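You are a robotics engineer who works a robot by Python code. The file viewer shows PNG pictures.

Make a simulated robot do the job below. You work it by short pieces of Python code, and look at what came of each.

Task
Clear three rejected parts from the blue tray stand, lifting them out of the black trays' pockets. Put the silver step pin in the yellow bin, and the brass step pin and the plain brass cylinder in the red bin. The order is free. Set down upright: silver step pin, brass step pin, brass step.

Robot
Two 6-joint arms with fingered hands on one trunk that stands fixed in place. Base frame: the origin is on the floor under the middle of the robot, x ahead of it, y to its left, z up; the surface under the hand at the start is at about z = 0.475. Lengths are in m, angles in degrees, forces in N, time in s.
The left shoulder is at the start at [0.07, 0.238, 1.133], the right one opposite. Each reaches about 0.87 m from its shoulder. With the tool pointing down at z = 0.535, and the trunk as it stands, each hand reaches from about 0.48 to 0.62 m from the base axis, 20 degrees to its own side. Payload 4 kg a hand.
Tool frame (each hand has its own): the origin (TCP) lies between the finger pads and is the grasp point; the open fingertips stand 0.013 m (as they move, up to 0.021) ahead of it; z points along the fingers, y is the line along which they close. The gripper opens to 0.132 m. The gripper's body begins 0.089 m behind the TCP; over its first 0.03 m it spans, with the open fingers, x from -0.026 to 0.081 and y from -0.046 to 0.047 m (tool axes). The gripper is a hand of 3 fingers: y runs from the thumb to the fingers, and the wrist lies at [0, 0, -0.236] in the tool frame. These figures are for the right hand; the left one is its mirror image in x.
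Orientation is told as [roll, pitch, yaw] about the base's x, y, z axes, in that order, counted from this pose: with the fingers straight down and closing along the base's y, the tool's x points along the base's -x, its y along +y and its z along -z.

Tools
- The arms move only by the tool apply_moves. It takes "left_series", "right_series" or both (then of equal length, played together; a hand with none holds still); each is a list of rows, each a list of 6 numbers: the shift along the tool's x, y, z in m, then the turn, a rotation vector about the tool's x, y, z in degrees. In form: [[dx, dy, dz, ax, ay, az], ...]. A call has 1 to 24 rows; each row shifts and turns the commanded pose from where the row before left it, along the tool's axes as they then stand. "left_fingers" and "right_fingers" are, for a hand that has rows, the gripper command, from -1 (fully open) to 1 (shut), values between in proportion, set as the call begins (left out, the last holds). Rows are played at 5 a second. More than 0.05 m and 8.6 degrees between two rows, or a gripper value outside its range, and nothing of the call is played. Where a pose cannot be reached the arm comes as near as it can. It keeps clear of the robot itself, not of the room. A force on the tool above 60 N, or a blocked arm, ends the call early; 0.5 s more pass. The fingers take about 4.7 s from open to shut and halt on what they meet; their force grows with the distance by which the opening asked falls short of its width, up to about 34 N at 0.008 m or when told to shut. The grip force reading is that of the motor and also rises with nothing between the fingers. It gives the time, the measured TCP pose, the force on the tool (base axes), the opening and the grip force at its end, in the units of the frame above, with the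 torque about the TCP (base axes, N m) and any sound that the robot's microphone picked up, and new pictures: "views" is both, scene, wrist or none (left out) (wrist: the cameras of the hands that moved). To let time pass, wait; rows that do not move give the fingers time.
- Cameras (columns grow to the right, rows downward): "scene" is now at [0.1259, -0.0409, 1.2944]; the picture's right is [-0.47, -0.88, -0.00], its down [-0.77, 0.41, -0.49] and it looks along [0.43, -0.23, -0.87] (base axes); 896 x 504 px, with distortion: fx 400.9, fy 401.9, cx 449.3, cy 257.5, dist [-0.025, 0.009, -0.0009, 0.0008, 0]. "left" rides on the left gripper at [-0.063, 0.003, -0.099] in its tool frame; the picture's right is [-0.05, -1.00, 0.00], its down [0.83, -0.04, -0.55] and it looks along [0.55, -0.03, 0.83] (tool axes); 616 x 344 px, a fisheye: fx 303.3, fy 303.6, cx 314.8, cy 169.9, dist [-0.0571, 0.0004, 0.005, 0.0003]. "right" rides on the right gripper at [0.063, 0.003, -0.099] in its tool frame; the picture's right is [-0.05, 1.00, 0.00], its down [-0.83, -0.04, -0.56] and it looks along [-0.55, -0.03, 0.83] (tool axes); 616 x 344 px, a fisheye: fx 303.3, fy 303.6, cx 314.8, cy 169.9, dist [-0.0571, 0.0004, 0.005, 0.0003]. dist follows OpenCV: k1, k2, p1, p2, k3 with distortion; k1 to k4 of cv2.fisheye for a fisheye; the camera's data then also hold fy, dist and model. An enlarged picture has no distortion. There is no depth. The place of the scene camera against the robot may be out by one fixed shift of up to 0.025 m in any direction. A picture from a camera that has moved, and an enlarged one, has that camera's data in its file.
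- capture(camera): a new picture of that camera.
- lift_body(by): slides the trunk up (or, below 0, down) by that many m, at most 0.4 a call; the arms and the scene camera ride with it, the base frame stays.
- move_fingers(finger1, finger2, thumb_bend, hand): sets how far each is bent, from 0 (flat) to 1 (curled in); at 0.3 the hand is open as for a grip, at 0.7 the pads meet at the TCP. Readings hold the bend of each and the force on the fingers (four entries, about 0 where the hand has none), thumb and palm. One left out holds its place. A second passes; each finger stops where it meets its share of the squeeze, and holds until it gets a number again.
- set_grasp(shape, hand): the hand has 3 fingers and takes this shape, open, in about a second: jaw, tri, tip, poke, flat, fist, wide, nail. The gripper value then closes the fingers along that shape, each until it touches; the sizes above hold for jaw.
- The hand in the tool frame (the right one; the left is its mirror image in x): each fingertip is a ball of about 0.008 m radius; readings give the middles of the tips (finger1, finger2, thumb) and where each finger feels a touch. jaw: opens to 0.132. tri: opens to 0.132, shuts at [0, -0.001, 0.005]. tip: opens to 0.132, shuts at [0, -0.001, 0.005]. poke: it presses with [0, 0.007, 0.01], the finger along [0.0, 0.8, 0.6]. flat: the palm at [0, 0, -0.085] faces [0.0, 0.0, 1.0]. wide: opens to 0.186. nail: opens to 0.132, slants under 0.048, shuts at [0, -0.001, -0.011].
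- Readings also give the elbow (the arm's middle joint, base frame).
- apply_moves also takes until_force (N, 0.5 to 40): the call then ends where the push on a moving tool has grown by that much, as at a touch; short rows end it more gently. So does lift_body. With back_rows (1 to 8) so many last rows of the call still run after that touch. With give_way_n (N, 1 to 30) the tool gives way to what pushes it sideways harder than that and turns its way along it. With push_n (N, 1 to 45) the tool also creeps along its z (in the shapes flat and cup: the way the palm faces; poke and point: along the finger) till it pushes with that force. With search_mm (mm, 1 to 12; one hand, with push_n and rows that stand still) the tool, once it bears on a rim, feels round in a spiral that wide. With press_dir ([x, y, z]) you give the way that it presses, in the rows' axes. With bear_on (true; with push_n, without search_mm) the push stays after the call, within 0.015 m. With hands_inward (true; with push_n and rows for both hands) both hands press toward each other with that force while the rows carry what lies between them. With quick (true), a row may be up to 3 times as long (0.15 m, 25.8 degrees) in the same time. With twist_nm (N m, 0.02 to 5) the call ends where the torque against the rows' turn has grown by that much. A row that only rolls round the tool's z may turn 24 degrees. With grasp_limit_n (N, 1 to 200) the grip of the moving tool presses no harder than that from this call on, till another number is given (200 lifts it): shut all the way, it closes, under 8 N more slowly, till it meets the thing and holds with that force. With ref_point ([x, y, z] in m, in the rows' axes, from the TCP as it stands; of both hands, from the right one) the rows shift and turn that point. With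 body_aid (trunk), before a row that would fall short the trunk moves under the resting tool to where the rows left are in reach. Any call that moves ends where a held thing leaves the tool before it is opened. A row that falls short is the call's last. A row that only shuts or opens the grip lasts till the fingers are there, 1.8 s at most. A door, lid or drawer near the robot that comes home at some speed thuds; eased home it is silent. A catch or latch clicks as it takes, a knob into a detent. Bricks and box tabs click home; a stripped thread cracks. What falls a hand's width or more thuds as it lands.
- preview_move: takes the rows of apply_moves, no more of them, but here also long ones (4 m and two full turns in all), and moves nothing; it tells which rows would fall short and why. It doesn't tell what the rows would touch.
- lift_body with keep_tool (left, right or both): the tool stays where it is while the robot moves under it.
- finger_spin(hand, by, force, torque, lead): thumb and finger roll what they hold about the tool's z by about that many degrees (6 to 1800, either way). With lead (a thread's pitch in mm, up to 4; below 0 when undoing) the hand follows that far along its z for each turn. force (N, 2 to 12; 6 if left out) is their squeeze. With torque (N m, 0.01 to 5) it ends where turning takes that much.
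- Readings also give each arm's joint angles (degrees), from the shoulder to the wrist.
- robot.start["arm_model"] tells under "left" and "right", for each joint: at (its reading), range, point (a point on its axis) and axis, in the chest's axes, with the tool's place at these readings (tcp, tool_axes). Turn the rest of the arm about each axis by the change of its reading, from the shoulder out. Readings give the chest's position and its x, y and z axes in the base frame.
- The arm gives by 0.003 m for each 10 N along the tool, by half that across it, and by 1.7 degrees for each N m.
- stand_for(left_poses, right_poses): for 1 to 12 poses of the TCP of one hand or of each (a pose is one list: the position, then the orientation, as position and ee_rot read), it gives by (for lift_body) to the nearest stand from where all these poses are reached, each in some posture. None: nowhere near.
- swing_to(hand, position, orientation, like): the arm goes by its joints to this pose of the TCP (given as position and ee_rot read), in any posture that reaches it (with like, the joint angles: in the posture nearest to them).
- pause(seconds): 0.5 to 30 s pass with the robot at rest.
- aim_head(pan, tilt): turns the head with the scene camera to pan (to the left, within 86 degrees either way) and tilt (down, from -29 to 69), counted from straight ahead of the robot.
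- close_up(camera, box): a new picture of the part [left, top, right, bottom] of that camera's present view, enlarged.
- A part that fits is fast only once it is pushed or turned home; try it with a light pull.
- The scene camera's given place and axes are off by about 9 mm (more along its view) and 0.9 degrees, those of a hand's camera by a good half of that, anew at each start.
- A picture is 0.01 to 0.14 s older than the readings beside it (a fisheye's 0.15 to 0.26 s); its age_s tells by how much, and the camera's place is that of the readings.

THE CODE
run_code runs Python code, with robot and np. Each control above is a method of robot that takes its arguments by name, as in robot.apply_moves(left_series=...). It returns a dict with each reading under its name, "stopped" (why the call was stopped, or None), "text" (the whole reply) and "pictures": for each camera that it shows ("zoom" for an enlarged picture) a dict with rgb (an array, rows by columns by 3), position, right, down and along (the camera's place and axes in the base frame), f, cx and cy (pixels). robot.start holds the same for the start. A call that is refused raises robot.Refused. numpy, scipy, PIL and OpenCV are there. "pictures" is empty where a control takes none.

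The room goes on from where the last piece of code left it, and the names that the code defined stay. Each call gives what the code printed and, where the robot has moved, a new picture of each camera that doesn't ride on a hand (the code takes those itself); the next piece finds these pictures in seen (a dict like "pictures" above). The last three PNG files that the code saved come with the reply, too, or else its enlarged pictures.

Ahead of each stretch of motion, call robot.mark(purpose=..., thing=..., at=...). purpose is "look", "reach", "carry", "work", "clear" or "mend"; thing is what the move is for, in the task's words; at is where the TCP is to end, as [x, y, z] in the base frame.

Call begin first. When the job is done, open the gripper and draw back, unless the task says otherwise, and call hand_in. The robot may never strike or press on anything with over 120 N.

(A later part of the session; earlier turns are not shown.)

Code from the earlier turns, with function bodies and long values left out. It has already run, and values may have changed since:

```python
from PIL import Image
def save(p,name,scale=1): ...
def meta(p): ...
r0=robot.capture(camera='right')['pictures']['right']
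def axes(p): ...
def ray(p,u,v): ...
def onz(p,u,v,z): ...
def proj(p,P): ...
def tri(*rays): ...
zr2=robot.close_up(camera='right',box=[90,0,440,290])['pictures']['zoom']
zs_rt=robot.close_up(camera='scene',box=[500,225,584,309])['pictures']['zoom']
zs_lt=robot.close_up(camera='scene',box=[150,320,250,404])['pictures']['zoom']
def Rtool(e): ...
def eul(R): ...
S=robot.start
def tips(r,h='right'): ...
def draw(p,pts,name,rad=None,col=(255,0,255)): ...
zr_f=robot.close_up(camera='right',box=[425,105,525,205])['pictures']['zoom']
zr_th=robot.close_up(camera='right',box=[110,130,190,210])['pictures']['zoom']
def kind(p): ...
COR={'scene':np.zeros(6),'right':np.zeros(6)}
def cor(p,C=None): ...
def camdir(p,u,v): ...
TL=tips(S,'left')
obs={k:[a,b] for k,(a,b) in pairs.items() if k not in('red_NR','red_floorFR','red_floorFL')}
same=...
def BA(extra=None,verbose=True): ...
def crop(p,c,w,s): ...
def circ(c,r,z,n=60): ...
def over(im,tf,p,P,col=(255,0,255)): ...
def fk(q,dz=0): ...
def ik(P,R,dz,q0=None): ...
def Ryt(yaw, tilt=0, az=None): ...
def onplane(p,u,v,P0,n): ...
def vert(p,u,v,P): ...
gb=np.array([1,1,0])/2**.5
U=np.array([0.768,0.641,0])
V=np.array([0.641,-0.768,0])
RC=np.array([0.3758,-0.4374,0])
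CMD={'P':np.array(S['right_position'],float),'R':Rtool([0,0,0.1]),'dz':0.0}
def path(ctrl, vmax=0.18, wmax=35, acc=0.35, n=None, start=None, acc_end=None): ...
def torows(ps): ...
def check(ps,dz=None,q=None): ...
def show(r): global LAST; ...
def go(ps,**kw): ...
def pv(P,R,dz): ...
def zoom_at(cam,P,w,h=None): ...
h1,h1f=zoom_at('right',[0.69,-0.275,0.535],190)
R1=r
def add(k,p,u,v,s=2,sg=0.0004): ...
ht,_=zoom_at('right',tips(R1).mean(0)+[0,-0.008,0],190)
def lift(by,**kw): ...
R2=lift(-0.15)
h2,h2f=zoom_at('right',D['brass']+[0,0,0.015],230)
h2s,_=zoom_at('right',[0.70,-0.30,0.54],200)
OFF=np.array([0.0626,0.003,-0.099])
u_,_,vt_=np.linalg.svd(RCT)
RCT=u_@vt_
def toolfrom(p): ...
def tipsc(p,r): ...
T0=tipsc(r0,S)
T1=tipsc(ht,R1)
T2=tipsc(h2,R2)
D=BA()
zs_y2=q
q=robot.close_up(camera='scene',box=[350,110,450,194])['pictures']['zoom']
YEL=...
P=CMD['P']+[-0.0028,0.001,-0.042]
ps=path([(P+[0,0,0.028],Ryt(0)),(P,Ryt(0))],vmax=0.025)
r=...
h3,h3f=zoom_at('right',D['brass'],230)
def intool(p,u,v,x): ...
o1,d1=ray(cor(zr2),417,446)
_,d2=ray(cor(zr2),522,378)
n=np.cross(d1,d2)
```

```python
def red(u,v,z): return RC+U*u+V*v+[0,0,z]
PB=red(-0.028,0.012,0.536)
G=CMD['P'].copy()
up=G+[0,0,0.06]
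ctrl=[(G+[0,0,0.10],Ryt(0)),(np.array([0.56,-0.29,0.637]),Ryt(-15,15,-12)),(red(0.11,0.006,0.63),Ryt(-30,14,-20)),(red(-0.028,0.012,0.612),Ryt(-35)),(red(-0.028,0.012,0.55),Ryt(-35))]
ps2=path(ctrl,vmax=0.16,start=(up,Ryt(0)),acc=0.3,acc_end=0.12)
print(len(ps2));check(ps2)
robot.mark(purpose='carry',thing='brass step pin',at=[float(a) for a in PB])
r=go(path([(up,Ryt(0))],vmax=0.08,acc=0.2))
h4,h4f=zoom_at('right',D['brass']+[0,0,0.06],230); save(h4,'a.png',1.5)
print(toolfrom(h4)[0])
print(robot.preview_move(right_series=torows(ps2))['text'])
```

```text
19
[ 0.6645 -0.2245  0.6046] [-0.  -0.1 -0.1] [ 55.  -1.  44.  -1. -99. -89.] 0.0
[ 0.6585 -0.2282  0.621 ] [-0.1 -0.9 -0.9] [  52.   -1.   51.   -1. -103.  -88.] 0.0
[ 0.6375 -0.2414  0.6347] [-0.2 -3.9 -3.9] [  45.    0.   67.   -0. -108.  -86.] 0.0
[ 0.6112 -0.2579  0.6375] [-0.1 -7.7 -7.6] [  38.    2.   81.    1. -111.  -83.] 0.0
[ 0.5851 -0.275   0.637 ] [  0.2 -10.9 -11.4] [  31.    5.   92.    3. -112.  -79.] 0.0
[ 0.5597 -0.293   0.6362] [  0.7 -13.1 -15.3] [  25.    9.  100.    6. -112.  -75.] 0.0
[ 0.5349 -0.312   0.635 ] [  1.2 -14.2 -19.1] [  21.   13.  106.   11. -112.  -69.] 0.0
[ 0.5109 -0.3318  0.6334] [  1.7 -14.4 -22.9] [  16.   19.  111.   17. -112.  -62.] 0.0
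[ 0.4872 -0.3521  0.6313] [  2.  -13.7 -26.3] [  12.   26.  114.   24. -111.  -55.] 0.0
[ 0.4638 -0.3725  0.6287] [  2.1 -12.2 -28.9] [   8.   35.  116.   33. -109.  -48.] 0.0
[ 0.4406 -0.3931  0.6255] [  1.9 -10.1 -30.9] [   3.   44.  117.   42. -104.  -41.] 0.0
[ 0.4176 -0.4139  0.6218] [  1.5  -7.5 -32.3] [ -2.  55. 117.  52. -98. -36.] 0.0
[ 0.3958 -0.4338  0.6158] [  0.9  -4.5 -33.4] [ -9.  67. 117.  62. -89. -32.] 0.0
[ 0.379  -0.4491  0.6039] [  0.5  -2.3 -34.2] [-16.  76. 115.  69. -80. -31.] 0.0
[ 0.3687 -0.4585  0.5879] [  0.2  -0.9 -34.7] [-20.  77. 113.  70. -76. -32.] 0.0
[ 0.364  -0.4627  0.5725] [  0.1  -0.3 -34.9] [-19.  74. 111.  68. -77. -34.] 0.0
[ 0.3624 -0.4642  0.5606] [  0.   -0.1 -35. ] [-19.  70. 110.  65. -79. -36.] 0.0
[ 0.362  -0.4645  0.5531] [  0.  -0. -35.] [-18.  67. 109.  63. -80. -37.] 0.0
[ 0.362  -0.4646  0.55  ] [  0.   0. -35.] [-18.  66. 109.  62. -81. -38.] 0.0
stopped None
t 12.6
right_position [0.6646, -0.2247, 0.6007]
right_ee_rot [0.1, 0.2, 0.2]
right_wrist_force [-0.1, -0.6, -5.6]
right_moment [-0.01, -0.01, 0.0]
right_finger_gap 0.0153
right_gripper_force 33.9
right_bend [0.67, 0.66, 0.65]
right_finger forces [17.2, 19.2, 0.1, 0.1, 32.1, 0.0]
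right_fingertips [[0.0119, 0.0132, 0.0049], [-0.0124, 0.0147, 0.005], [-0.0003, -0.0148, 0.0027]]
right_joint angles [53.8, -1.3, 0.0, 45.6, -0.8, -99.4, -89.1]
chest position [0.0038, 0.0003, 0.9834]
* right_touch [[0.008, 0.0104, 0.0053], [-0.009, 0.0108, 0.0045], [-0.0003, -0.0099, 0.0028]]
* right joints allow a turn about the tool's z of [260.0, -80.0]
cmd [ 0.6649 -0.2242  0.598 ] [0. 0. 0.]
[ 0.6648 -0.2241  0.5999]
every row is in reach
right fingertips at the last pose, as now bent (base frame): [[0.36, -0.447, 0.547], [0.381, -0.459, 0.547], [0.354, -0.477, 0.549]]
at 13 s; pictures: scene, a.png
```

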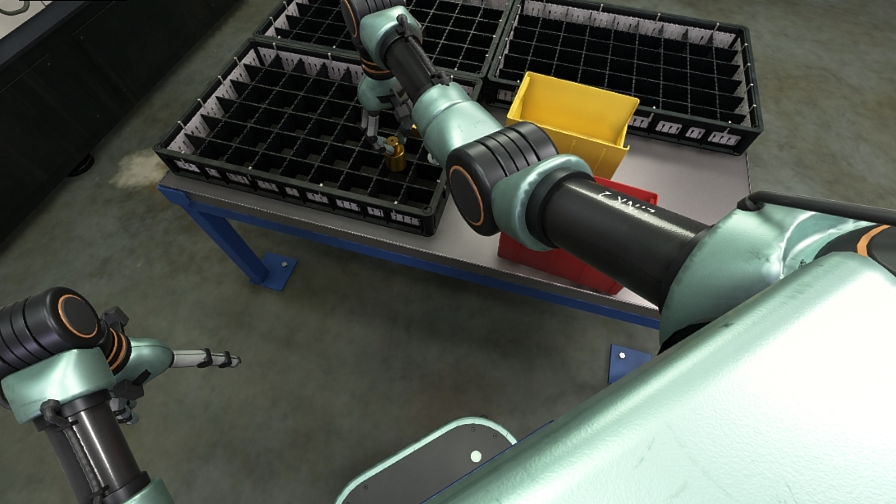

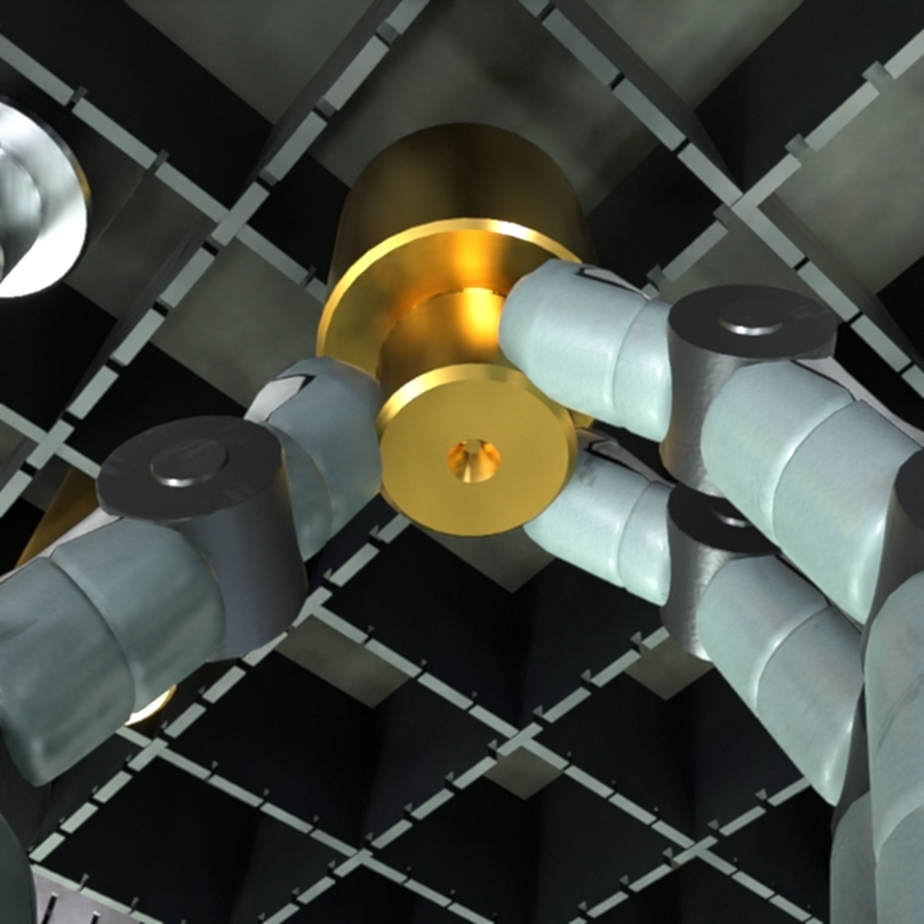

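```python
r=go(ps2)
h5,h5f=zoom_at('right',CMD['P'],230); save(h5f,'a.png',2)
print(toolfrom(h5)[0],eul(toolfrom(h5)[1]))
if not r['stopped'] and r['right_gripper_force']>20:
    r=go(path([(CMD['P']-[0,0,0.024],CMD['R'])],vmax=0.01),until_force=3.5)
    h6,h6f=zoom_at('right',CMD['P'],230); save(h6,'b.png',1.5)
    print(toolfrom(h6)[0],eul(toolfrom(h6)[1]))
```

```text
stopped stopped in row 10 (right hand): the held thing left the tool; the commanded pose is now the measured one
t 14.9
right_position [0.4656, -0.3707, 0.6314]
right_ee_rot [1.9, -12.6, -28.6]
right_wrist_force [0.2, -0.5, 0.3]
right_moment [0.02, -0.02, 0.0]
right_finger_gap 0.0001
right_gripper_force 8.1
right_bend [0.71, 0.71, 0.73]
right_finger forces [0.0, 0.0, 0.1, 0.0, 0.0, 0.0]
right_fingertips [[0.0121, 0.0044, 0.0052], [-0.0121, 0.0049, 0.0054], [-0.0001, -0.0041, 0.0022]]
right_joint angles [8.6, 34.0, 0.0, 116.9, 31.6, -109.8, -48.2]
chest position [0.0011, -0.0008, 0.9837]
* right joints allow a turn about the tool's z of [220.0, -120.0]
* heard thud
* stopped in row 10 (right hand) the held thing left the tool; the commanded pose is now the measured one
cmd [ 0.4656 -0.3707  0.6314] [  1.9 -12.6 -28.6]
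[ 0.4663 -0.3705  0.6317] [  1.8869 -12.5478 -28.453 ]
at 15 s; pictures: scene, a.png
```

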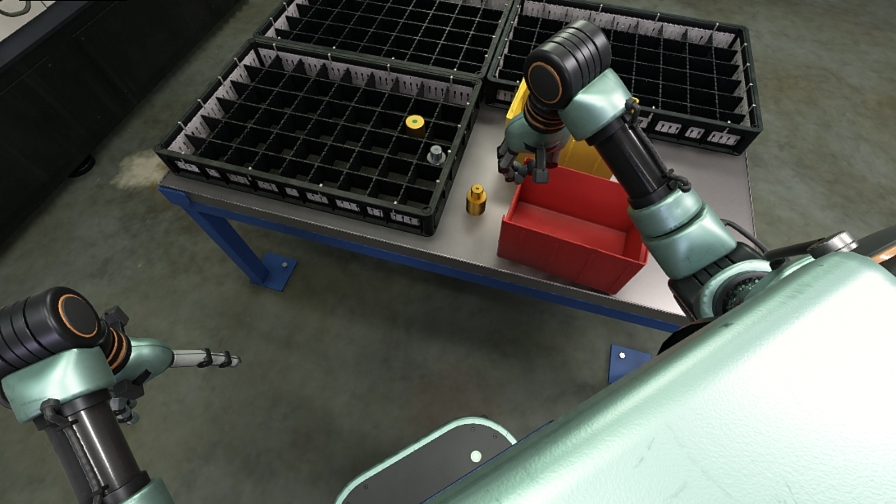

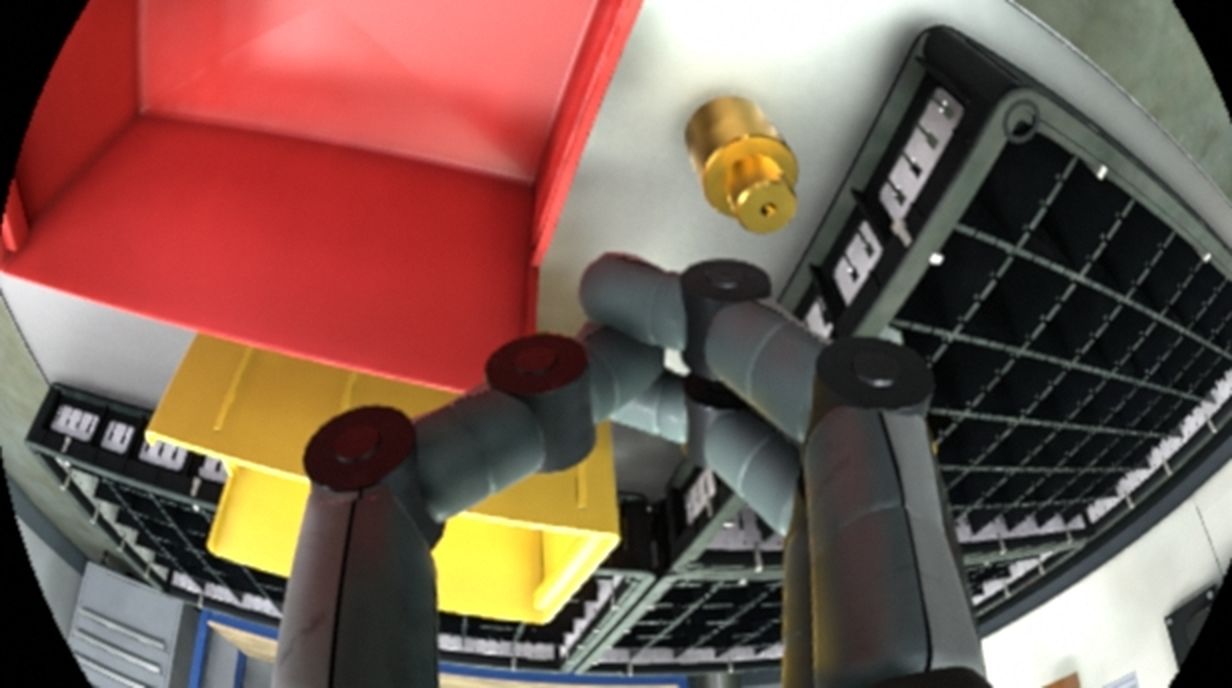

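```python
R5=r
h5z,_=zoom_at('right',[0.52,-0.31,0.51],130); save(h5z,'a.png',2)
s5,s5f=zoom_at('scene',[0.55,-0.30,0.52],150,84); save(s5,'b.png',1.5)
for k in ['cyl','silver','clip1','clip2','gridB','gridC','red_NL']: print(k,proj(cor(s5),D[k])*1.5+.25,proj(cor(h5f),D[k])*2+.5)
h5w,_=zoom_at('right',[0.53,-0.31,0.52],330); save(h5w,'c.png',2)
```

```text
cyl [[ 288.7818 -286.5689]] [[929.1466 462.8263]]
silver [[480.7623 -34.3729]] [[904.347  388.7809]]
clip1 [[600.5557 -18.7141]] [[870.5841 389.846 ]]
clip2 [[496.3823 250.0948]] [[958.978  265.7612]]
gridB [[293.1795  70.2199]] [[971.4442 340.4152]]
gridC [[202.8833 276.6232]] [[1033.6027  254.2969]]
red_NL [[1086.9111  567.6121]] [[749.0561 -19.5035]]
at 15 s; pictures: a.png, b.png, c.png
```

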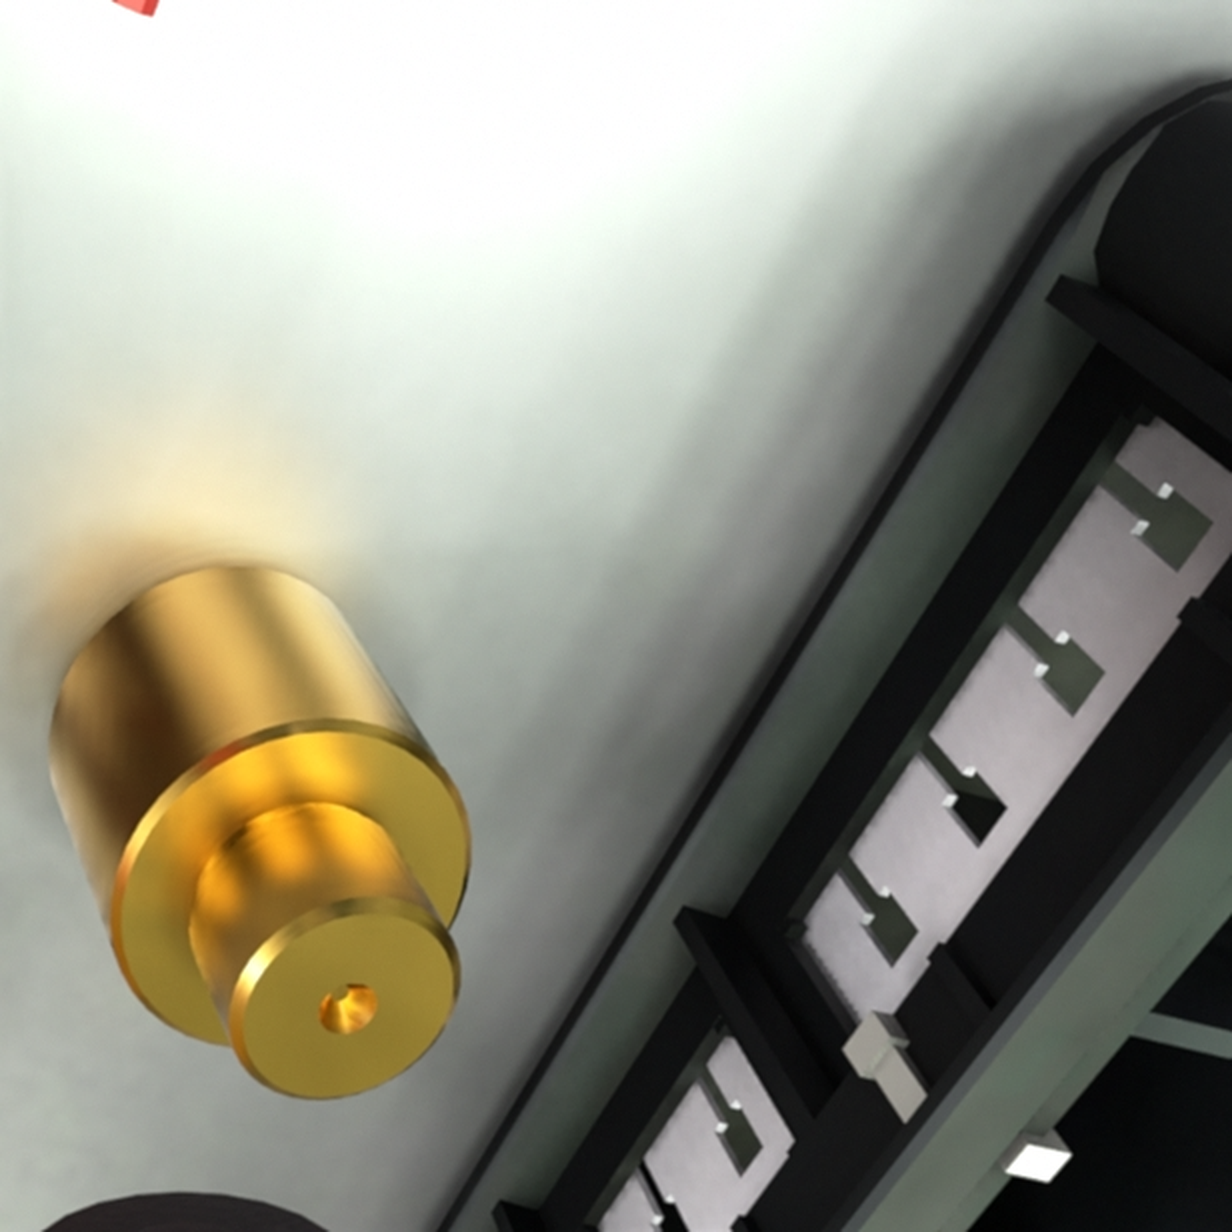

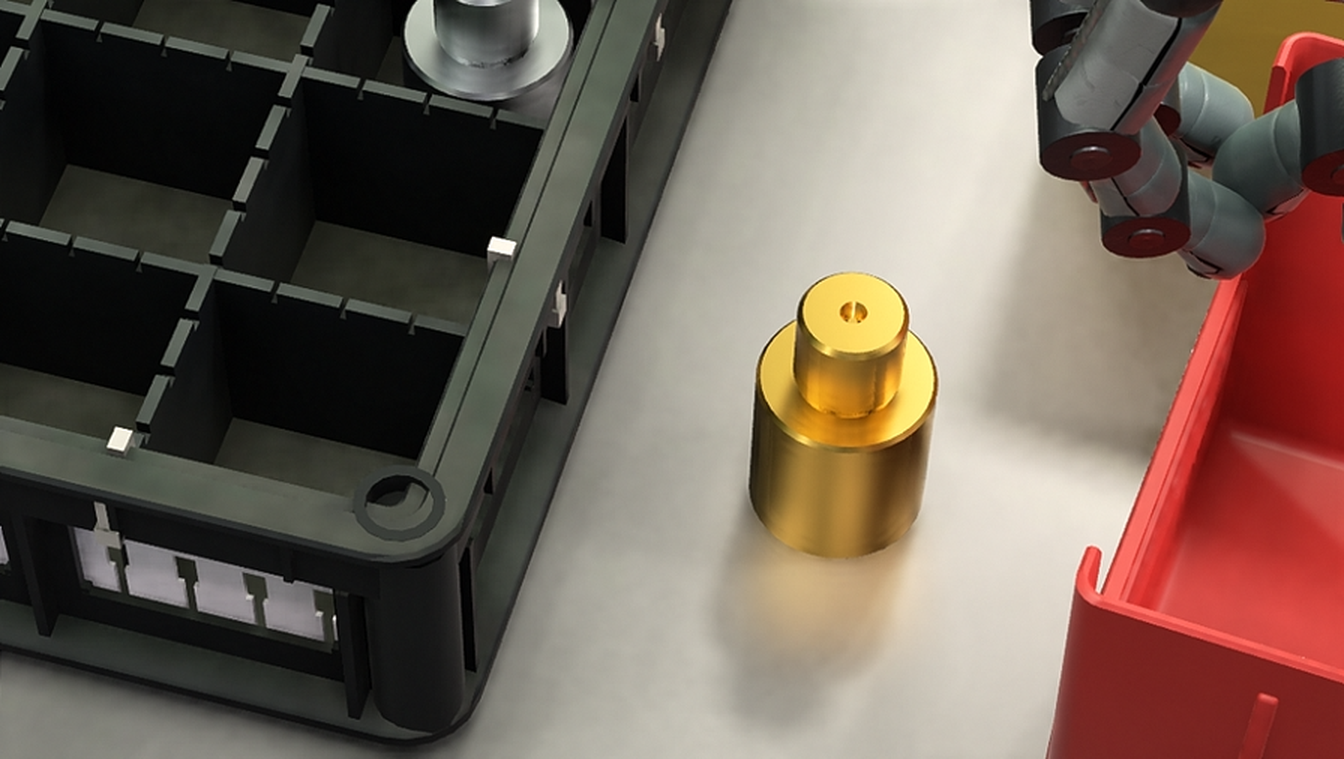

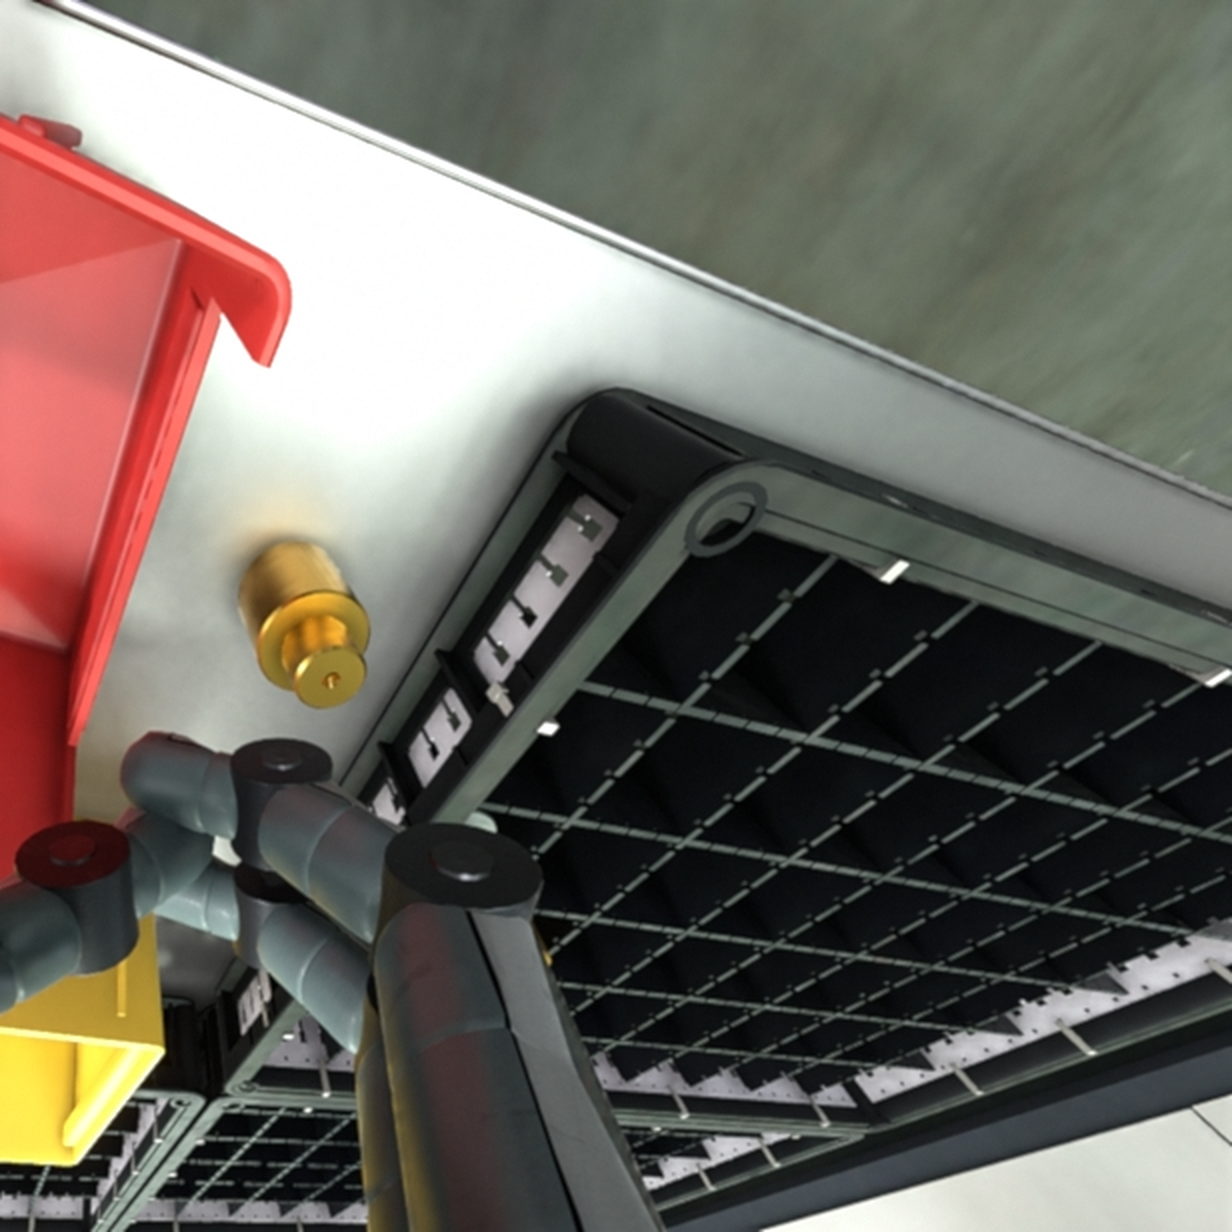

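```python
add('brass2',h5z,348,1008); add('brass2',s5,853.5,312.5,1.5)
add('clip2',h5z,1038,1159); add('clip2',s5,502,245,1.5)
add('ring0',h5w,726,519,2,0.0006); add('ring0',s5,399,503,1.5)
add('clip5',h5w,895,571); add('clip5',s5,120,438,1.5)
add('gridC',h5w,691,713); add('gridC',s5,207,272,1.5); add('gridB',s5,297,66,1.5)
same[1]=(['clip1','clip2','clip3','clip4','clip5'],0.0005)
D=BA(verbose=False)
for c in COR: print(c,COR[c][:3],np.degrees(COR[c][3:]))
for k in ['brass2','clip2','clip1','ring0','gridC','gridB','gridA','silver','cyl','brass']: print(k,D[k],np.round(tri(*[ray(cor(o[0]),o[1],o[2]) for o in obs[k]])[1],4))
B=D['brass2']; print('uv',(B-RC)@U,(B-RC)@V)
edge=onz(cor(h5z),1000/2,1065/2,0.549); print('to tray',(edge-B)@gb)
ims=[]
for pp,w,s in ((h5z,160,2),(s5,107,3)):
    c=proj(cor(pp),B-[0,0,0.028])[0]; im,tf=crop(pp,c,w,s)
    over(im,tf,pp,circ(B,0.0122,B[2]-0.001));over(im,tf,pp,circ(B,0.02,B[2]-0.0225));over(im,tf,pp,circ(B,0.02,B[2]-0.061),(0,0,255))
    ims.append(im[:640,:640])
Image.fromarray(np.hstack(ims)).save('a.png')
o1,d1=ray(cor(h5w),218/2,318/2);_,d2=ray(cor(h5w),80/2,742/2);n=np.cross(d1,d2)
for uv in [(1222,285),(1108,585)]:
    X=onplane(s5,uv[0]/1.5,uv[1]/1.5,o1,n);print('front top',X,(X-RC)@U,(X-RC)@V)
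for uv in [(268,365),(285,275)]:
    X=onz(cor(h5w),uv[0]/2,uv[1]/2,0.598);print('lip',X,(X-RC)@U,(X-RC)@V)
```

```text
scene [ 0.008  -0.0043  0.009 ] [0.5094 0.1213 0.4778]
right [ 0.0015 -0.0012 -0.0073] [0.7004 0.636  0.2237]
brass2 [ 0.5377 -0.3369  0.5195] [0.0048 0.0048]
clip2 [ 0.5781 -0.272   0.5502] [0.0011 0.0046 0.0059 0.0007]
clip1 [ 0.6352 -0.3278  0.5503] [0.0003 0.0002 0.0003 0.0006]
ring0 [ 0.5321 -0.224   0.5413] [0.0017 0.0017]
gridC [ 0.6194 -0.22    0.5289] [0.0007 0.0022 0.0012 0.002  0.0048 0.0001]
gridB [ 0.6636 -0.2639  0.5287] [0.0004 0.0008 0.0003 0.0004 0.0005]
gridA [ 0.7064 -0.3064  0.5288] [0.0003 0.0005 0.0001 0.0003]
silver [ 0.6599 -0.3105  0.5417] [0.0002 0.0003 0.0003 0.0005]
cyl [ 0.7514 -0.3076  0.5435] [0.0001 0.0001 0.0001]
brass [ 0.6659 -0.2227  0.5422] [0.0004 0.0001 0.0003 0.0003]
uv 0.18876195867695056 0.02665155605342863
to tray 0.052990990491065294
front top [ 0.6698 -0.5651  0.2704] 0.14393965151926327 0.2865170247851084
front top [ 0.5649 -0.4487  0.3205] 0.13803517348148625 0.129892371370501
lip [ 0.4191 -0.3205  0.598 ] 0.1082175771930482 -0.06205564808271761
lip [ 0.4106 -0.3138  0.598 ] 0.10594160143358589 -0.07260514086244732
at 15 s; pictures: a.png
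```

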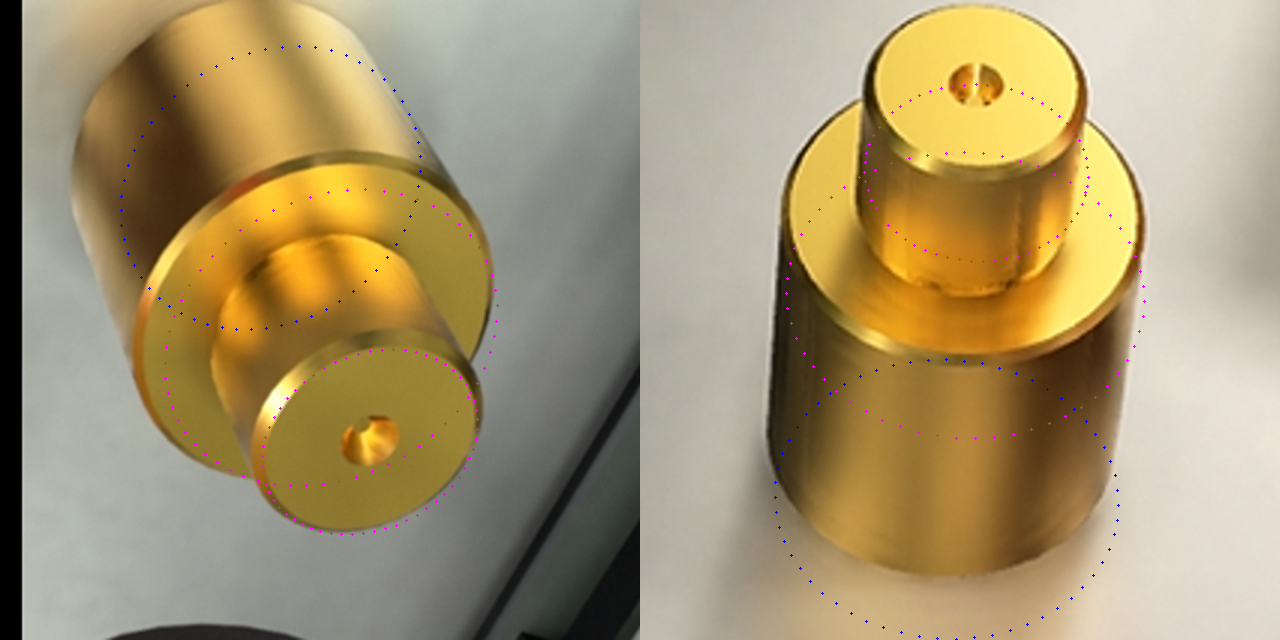

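```python
for k in list(obs):
    obs[k]=[o for o in obs[k] if o[0] is not h5z and o[0] is not h5w]
r=robot.pause(seconds=0.5); show(r); R5=r
h5z,_=zoom_at('right',[0.53,-0.325,0.52],170); save(h5z,'a.png',2)
s5b,s5f=zoom_at('scene',[0.55,-0.30,0.52],150,84); save(s5b,'b.png',1.5)
h5w,_=zoom_at('right',[0.53,-0.31,0.52],330); save(h5w,'c.png',2)
print(meta(s5),meta(s5b),toolfrom(h5z)[0],eul(toolfrom(h5z)[1]))
```

```text
stopped None
t 15.4
right_position [0.4673, -0.3692, 0.6327]
right_ee_rot [1.9, -12.5, -28.4]
right_wrist_force [0.1, 0.1, -0.4]
right_moment [0.0, -0.03, -0.01]
right_finger_gap 0.0001
right_gripper_force 5.4
right_bend [0.73, 0.73, 0.72]
right_finger forces [0.0, 0.0, 0.0, 0.1, 0.0, 0.0]
right_fingertips [[0.0116, 0.0019, 0.0038], [-0.0121, 0.0021, 0.0024], [-0.0002, -0.0028, 0.002]]
right_joint angles [8.8, 33.8, 0.0, 116.7, 31.6, -110.0, -48.3]
chest position [0.0026, -0.0003, 0.9827]
* left_mean force [0.41, -0.1, 0.24]
* right_mean force [-0.08, -0.22, -0.07]
{'position': array([ 0.1256, -0.041 ,  1.1445]), 'right': array([-0.4741, -0.8805, -0.0003]), 'down': array([-0.7698,  0.4146, -0.4853]), 'along': array([ 0.4274, -0.2299, -0.8743]), 'f': 2391.0, 'cx': 402.1, 'cy': 619.3, 'age_s': 0.022, 'cam': 'scene'} {'position': array([ 0.1262, -0.0405,  1.1445]), 'right': array([-0.4742, -0.8804,  0.0004]), 'down': array([-0.77  ,  0.4145, -0.4851]), 'along': array([ 0.4269, -0.2303, -0.8744]), 'f': 2391.0, 'cx': 402.1, 'cy': 625.1, 'age_s': 0.033, 'cam': 'scene'} [ 0.4672 -0.3711  0.6322] [  1.7408 -12.394  -28.3301]
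at 15 s; pictures: scene, a.png, b.png, c.png
```

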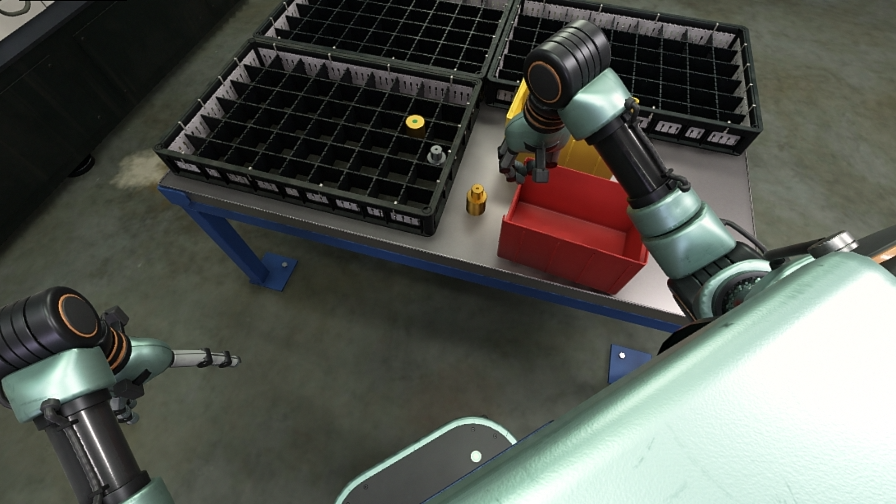

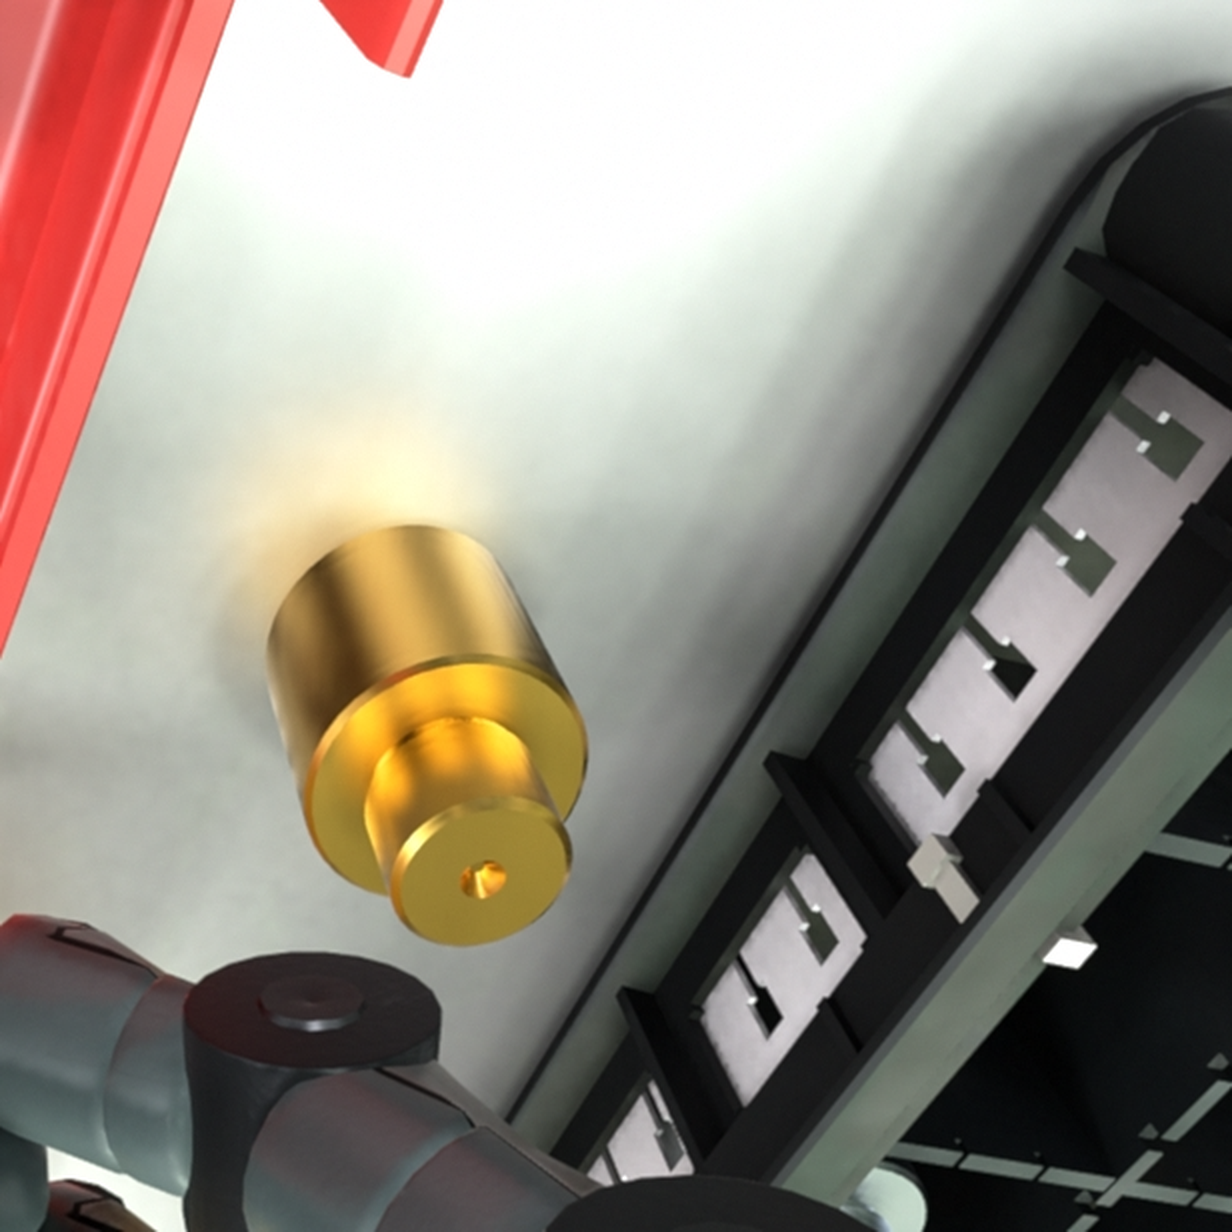

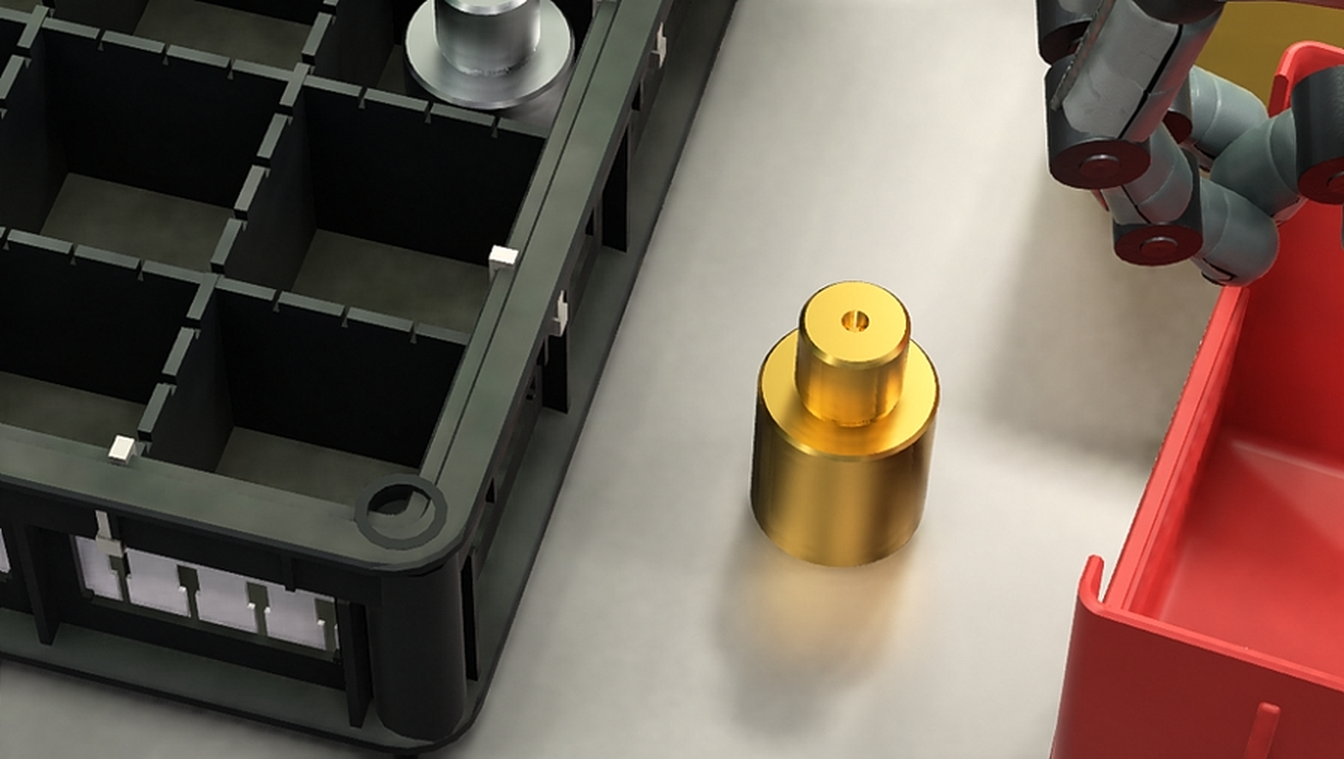

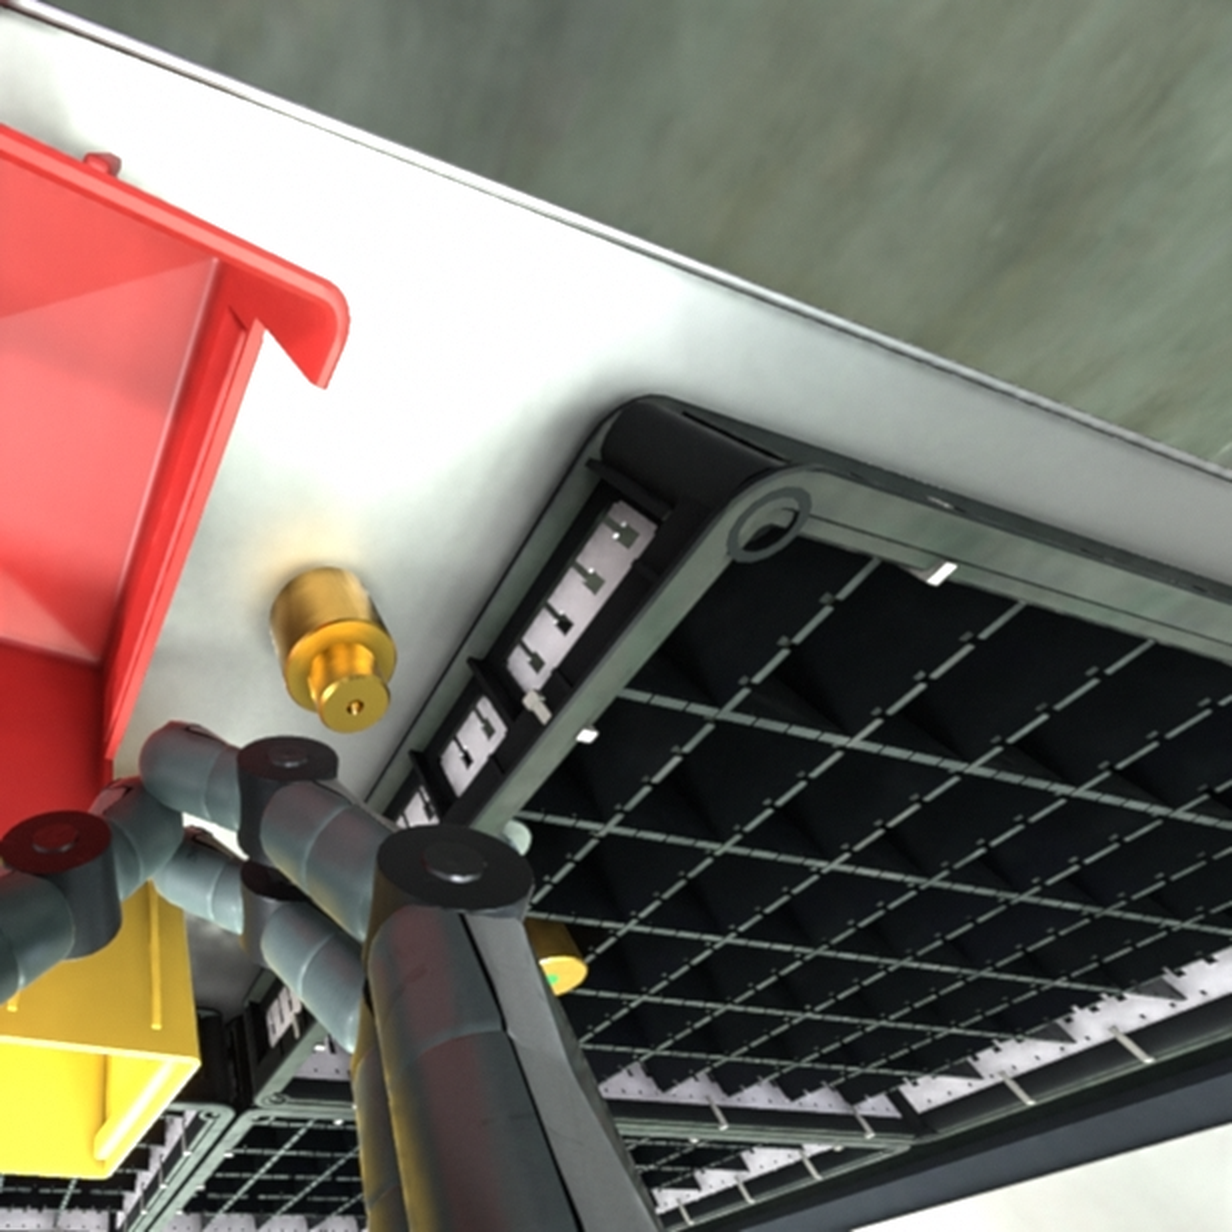

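```python
add('brass2',h5z,482,879); add('brass2',s5b,855,321,1.5)
add('clip2',h5z,1069,954); add('clip2',s5b,504,254,1.5)
add('ring0',h5w,769,524); add('clip5',h5w,941,573); add('gridC',h5w,724,716)
D=BA(verbose=False)
for c in COR: print(c,COR[c][:3],np.degrees(COR[c][3:]))
for k in ['brass2','clip2','clip1','ring0','gridC','gridB','gridA','silver','cyl','brass']: print(k,D[k],np.round(tri(*[ray(cor(o[0]),o[1],o[2]) for o in obs[k]])[1],4))
B=D['brass2']; print('uv',(B-RC)@U,(B-RC)@V)
edge=onz(cor(h5z),1000/2,895/2,0.549); print('to tray',(edge-B)@gb)
ims=[]
for pp,w,s in ((h5z,160,2),(s5,107,3)):
    c=proj(cor(pp),B-[0,0,0.028])[0]; im,tf=crop(pp,c,w,s)
    over(im,tf,pp,circ(B,0.0122,B[2]-0.001));over(im,tf,pp,circ(B,0.02,B[2]-0.0225));over(im,tf,pp,circ(B,0.02,B[2]-0.061),(0,0,255))
    ims.append(im[:640,:640])
Image.fromarray(np.hstack(ims)).save('a.png')
o1,d1=ray(cor(h5w),261/2,330/2);_,d2=ray(cor(h5w),112/2,760/2);n=np.cross(d1,d2)
for uv in [(1226,290),(1106,600)]:
    X=onplane(s5b,uv[0]/1.5,uv[1]/1.5,o1,n);print('front top',X,(X-RC)@U,(X-RC)@V)
print(onplane(h5w,112/2,760/2,red(0,0.06,0),V),onplane(h5w,261/2,330/2,red(0,-0.058,0),V))
for uv in [(325,386),(345,300)]:
    X=onz(cor(h5w),uv[0]/2,uv[1]/2,0.598);print('lip',X,(X-RC)@U,(X-RC)@V)
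```

```text
scene [ 0.0044 -0.0066  0.0071] [0.422  0.3642 0.5102]
right [ 0.0015 -0.0016 -0.0083] [0.5298 0.5239 0.0913]
brass2 [ 0.5366 -0.3348  0.5379] [0.     0.0001 0.0001]
clip2 [ 0.5783 -0.2721  0.5524] [0.0004 0.0003 0.0001 0.0004 0.0002]
clip1 [ 0.6348 -0.3282  0.5521] [0.0003 0.0002 0.0002 0.0004]
ring0 [ 0.5294 -0.2224  0.5518] [0.0002 0.0002]
gridC [ 0.6193 -0.2204  0.5308] [0.0003 0.0005 0.0005 0.001  0.0003 0.0007]
gridB [ 0.6633 -0.2643  0.5305] [0.0003 0.0007 0.0002 0.0007 0.0002]
gridA [ 0.706  -0.3069  0.5305] [0.0004 0.0005 0.0003 0.0003]
silver [ 0.6597 -0.3109  0.5432] [0.0003 0.0002 0.0001 0.0003]
cyl [ 0.7509 -0.3081  0.5454] [0.     0.0001 0.0001]
brass [ 0.6656 -0.2232  0.5436] [0.0003 0.0001 0.0001 0.0003]
uv 0.18923317119807181 0.024247606745808965
to tray 0.06144231280031948
front top [ 0.5059 -0.4098  0.537 ] 0.11756738536454217 0.062170246292498156
front top [ 0.4542 -0.3468  0.5292] 0.11826613158667258 -0.019295874809661065
[ 0.5024 -0.4099  0.5512] [ 0.4297 -0.3169  0.5253]
lip [ 0.4264 -0.3151  0.598 ] 0.11725348722590265 -0.061507186519824515
lip [ 0.4178 -0.3085  0.598 ] 0.11485445871640972 -0.07204478828970717
at 15 s; pictures: a.png
```

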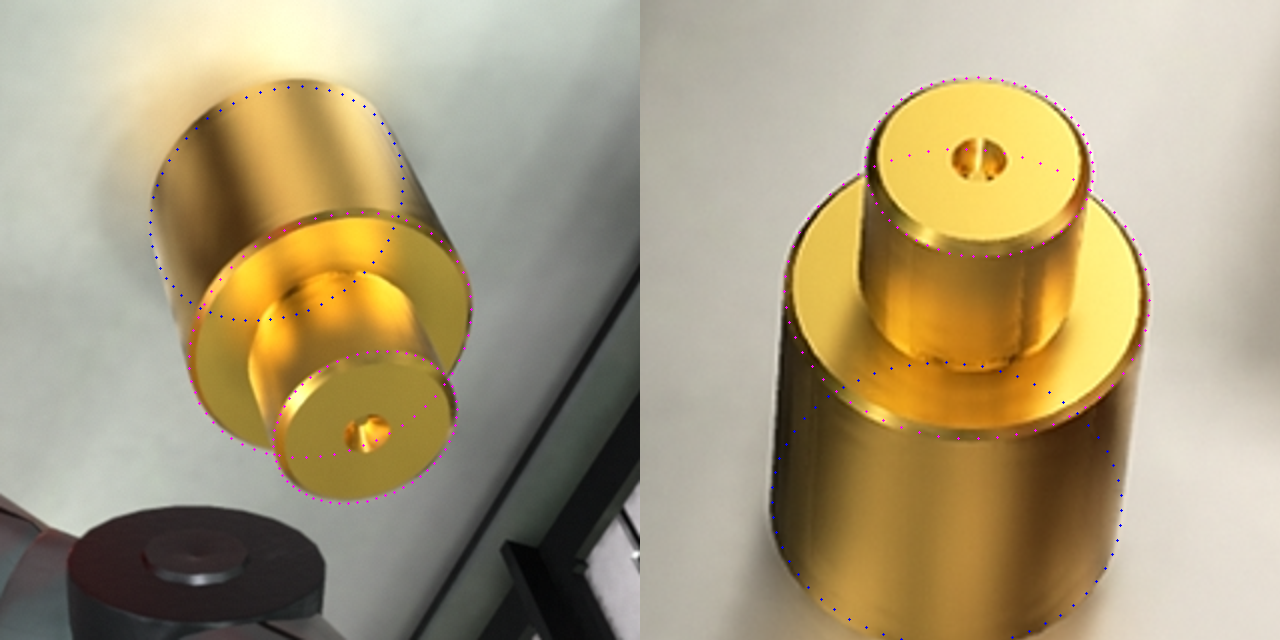

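```python
CMD['P']=np.array([0.4671,-0.3704,0.6323]);CMD['R']=Rtool([1.85,-12.5,-28.4])
RG=Ryt(10)
G=np.array([B[0],B[1],0.5135])-RG[:,1]*0.001
xy=lambda P,z:np.array([P[0],P[1],z])
ps=path([(xy(G,0.615),Ryt(3,7,-10)),(xy(G,0.565),RG),(xy(G,0.535),RG),(G,RG)],vmax=0.10,wmax=28,acc=0.2,acc_end=0.05)
print(len(ps));check(ps)
t=robot.preview_move(right_series=torows(ps))['text'];print(t)
if t.startswith('every'):
    robot.mark(purpose='mend',thing='brass step pin',at=[float(a) for a in G])
    r=go(ps,right_fingers=0.18); R6=r
    h6,h6f=zoom_at('right',G,260); save(h6,'a.png',2)
    P_,R_=toolfrom(h6);print(P_,eul(R_),proj(cor(h6),B)*2+.5)
```

```text
17
[ 0.4701 -0.3689  0.6316] [  1.6 -12.3 -27. ] [  10.   33.  115.   31. -110.  -51.] 0.0
[ 0.4775 -0.3653  0.6296] [  1.1 -11.8 -23.6] [  11.   31.  114.   29. -111.  -56.] 0.0
[ 0.4886 -0.3597  0.6263] [  0.4 -10.9 -18.5] [  14.   28.  111.   27. -112.  -63.] 0.0
[ 0.5    -0.3541  0.6223] [ -0.2  -9.8 -13.2] [  16.   25.  107.   24. -113.  -70.] 0.0
[ 0.511  -0.3486  0.6175] [-0.7 -8.6 -7.9] [  19.   22.  104.   22. -113.  -77.] 0.0
[ 0.5216 -0.3433  0.6116] [-1.  -7.2 -2.7] [  21.   20.  100.   19. -113.  -84.] 0.0
[ 0.5312 -0.3385  0.6034] [-1.1 -5.5  2.4] [  23.   18.   95.   17. -113.  -91.] 0.0
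[ 0.5367 -0.3358  0.5898] [-0.9 -3.4  6.5] [  25.   16.   91.   16. -112.  -97.] 0.0
[ 0.5367 -0.3358  0.574 ] [-0.4 -1.4  8.5] [  25.   15.   87.   15. -111.  -99.] 0.0
[ 0.5367 -0.3358  0.56  ] [-0.1 -0.3  9.7] [  25.   15.   84.   14. -110. -101.] 0.0
[ 0.5367 -0.3358  0.5479] [ 0.  0. 10.] [  25.   15.   83.   14. -108. -102.] 0.0
[ 0.5367 -0.3358  0.5376] [-0.  0. 10.] [  25.   14.   81.   14. -106. -102.] 0.0
[ 0.5367 -0.3358  0.5291] [ 0.  0. 10.] [  24.   14.   80.   13. -105. -102.] 0.0
[ 0.5367 -0.3358  0.5225] [ 0.  0. 10.] [  24.   14.   79.   13. -104. -103.] 0.0
[ 0.5367 -0.3358  0.5176] [ 0.  0. 10.] [  24.   14.   79.   13. -103. -103.] 0.0
[ 0.5367 -0.3358  0.5147] [ 0.  0. 10.] [  24.   14.   78.   13. -103. -103.] 0.0
[ 0.5367 -0.3358  0.5135] [ 0.  0. 10.] [  24.   14.   78.   13. -102. -103.] 0.0
every row is in reach
right fingertips at the last pose, as now bent (base frame): [[0.525, -0.336, 0.509], [0.549, -0.332, 0.51], [0.538, -0.339, 0.511]]
stopped None
t 19.3
right_position [0.5378, -0.3368, 0.5137]
right_ee_rot [0.0, -0.3, 9.8]
right_wrist_force [0.7, -0.1, -0.2]
right_moment [0.03, -0.01, 0.01]
right_finger_gap 0.0539
right_gripper_force 0.0
right_bend [0.54, 0.54, 0.53]
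right_finger forces [0.0, 0.0, 0.0, 0.0, 0.0, 0.0]
right_fingertips [[0.0122, 0.0351, 0.0052], [-0.0119, 0.0343, 0.0048], [0.0, -0.0365, 0.0045]]
right_joint angles [23.5, 13.9, 0.0, 79.1, 13.2, -102.5, -102.4]
chest position [0.003, -0.0, 0.9827]
* right joints allow a turn about the tool's z of [270.0, -70.0]
cmd [ 0.5367 -0.3358  0.5135] [ 0.  0. 10.]
[ 0.5392 -0.3351  0.5133] [ 0.0256 -0.2617  9.7651] [[637.1409 781.2611]]
at 19 s; pictures: scene, a.png
```

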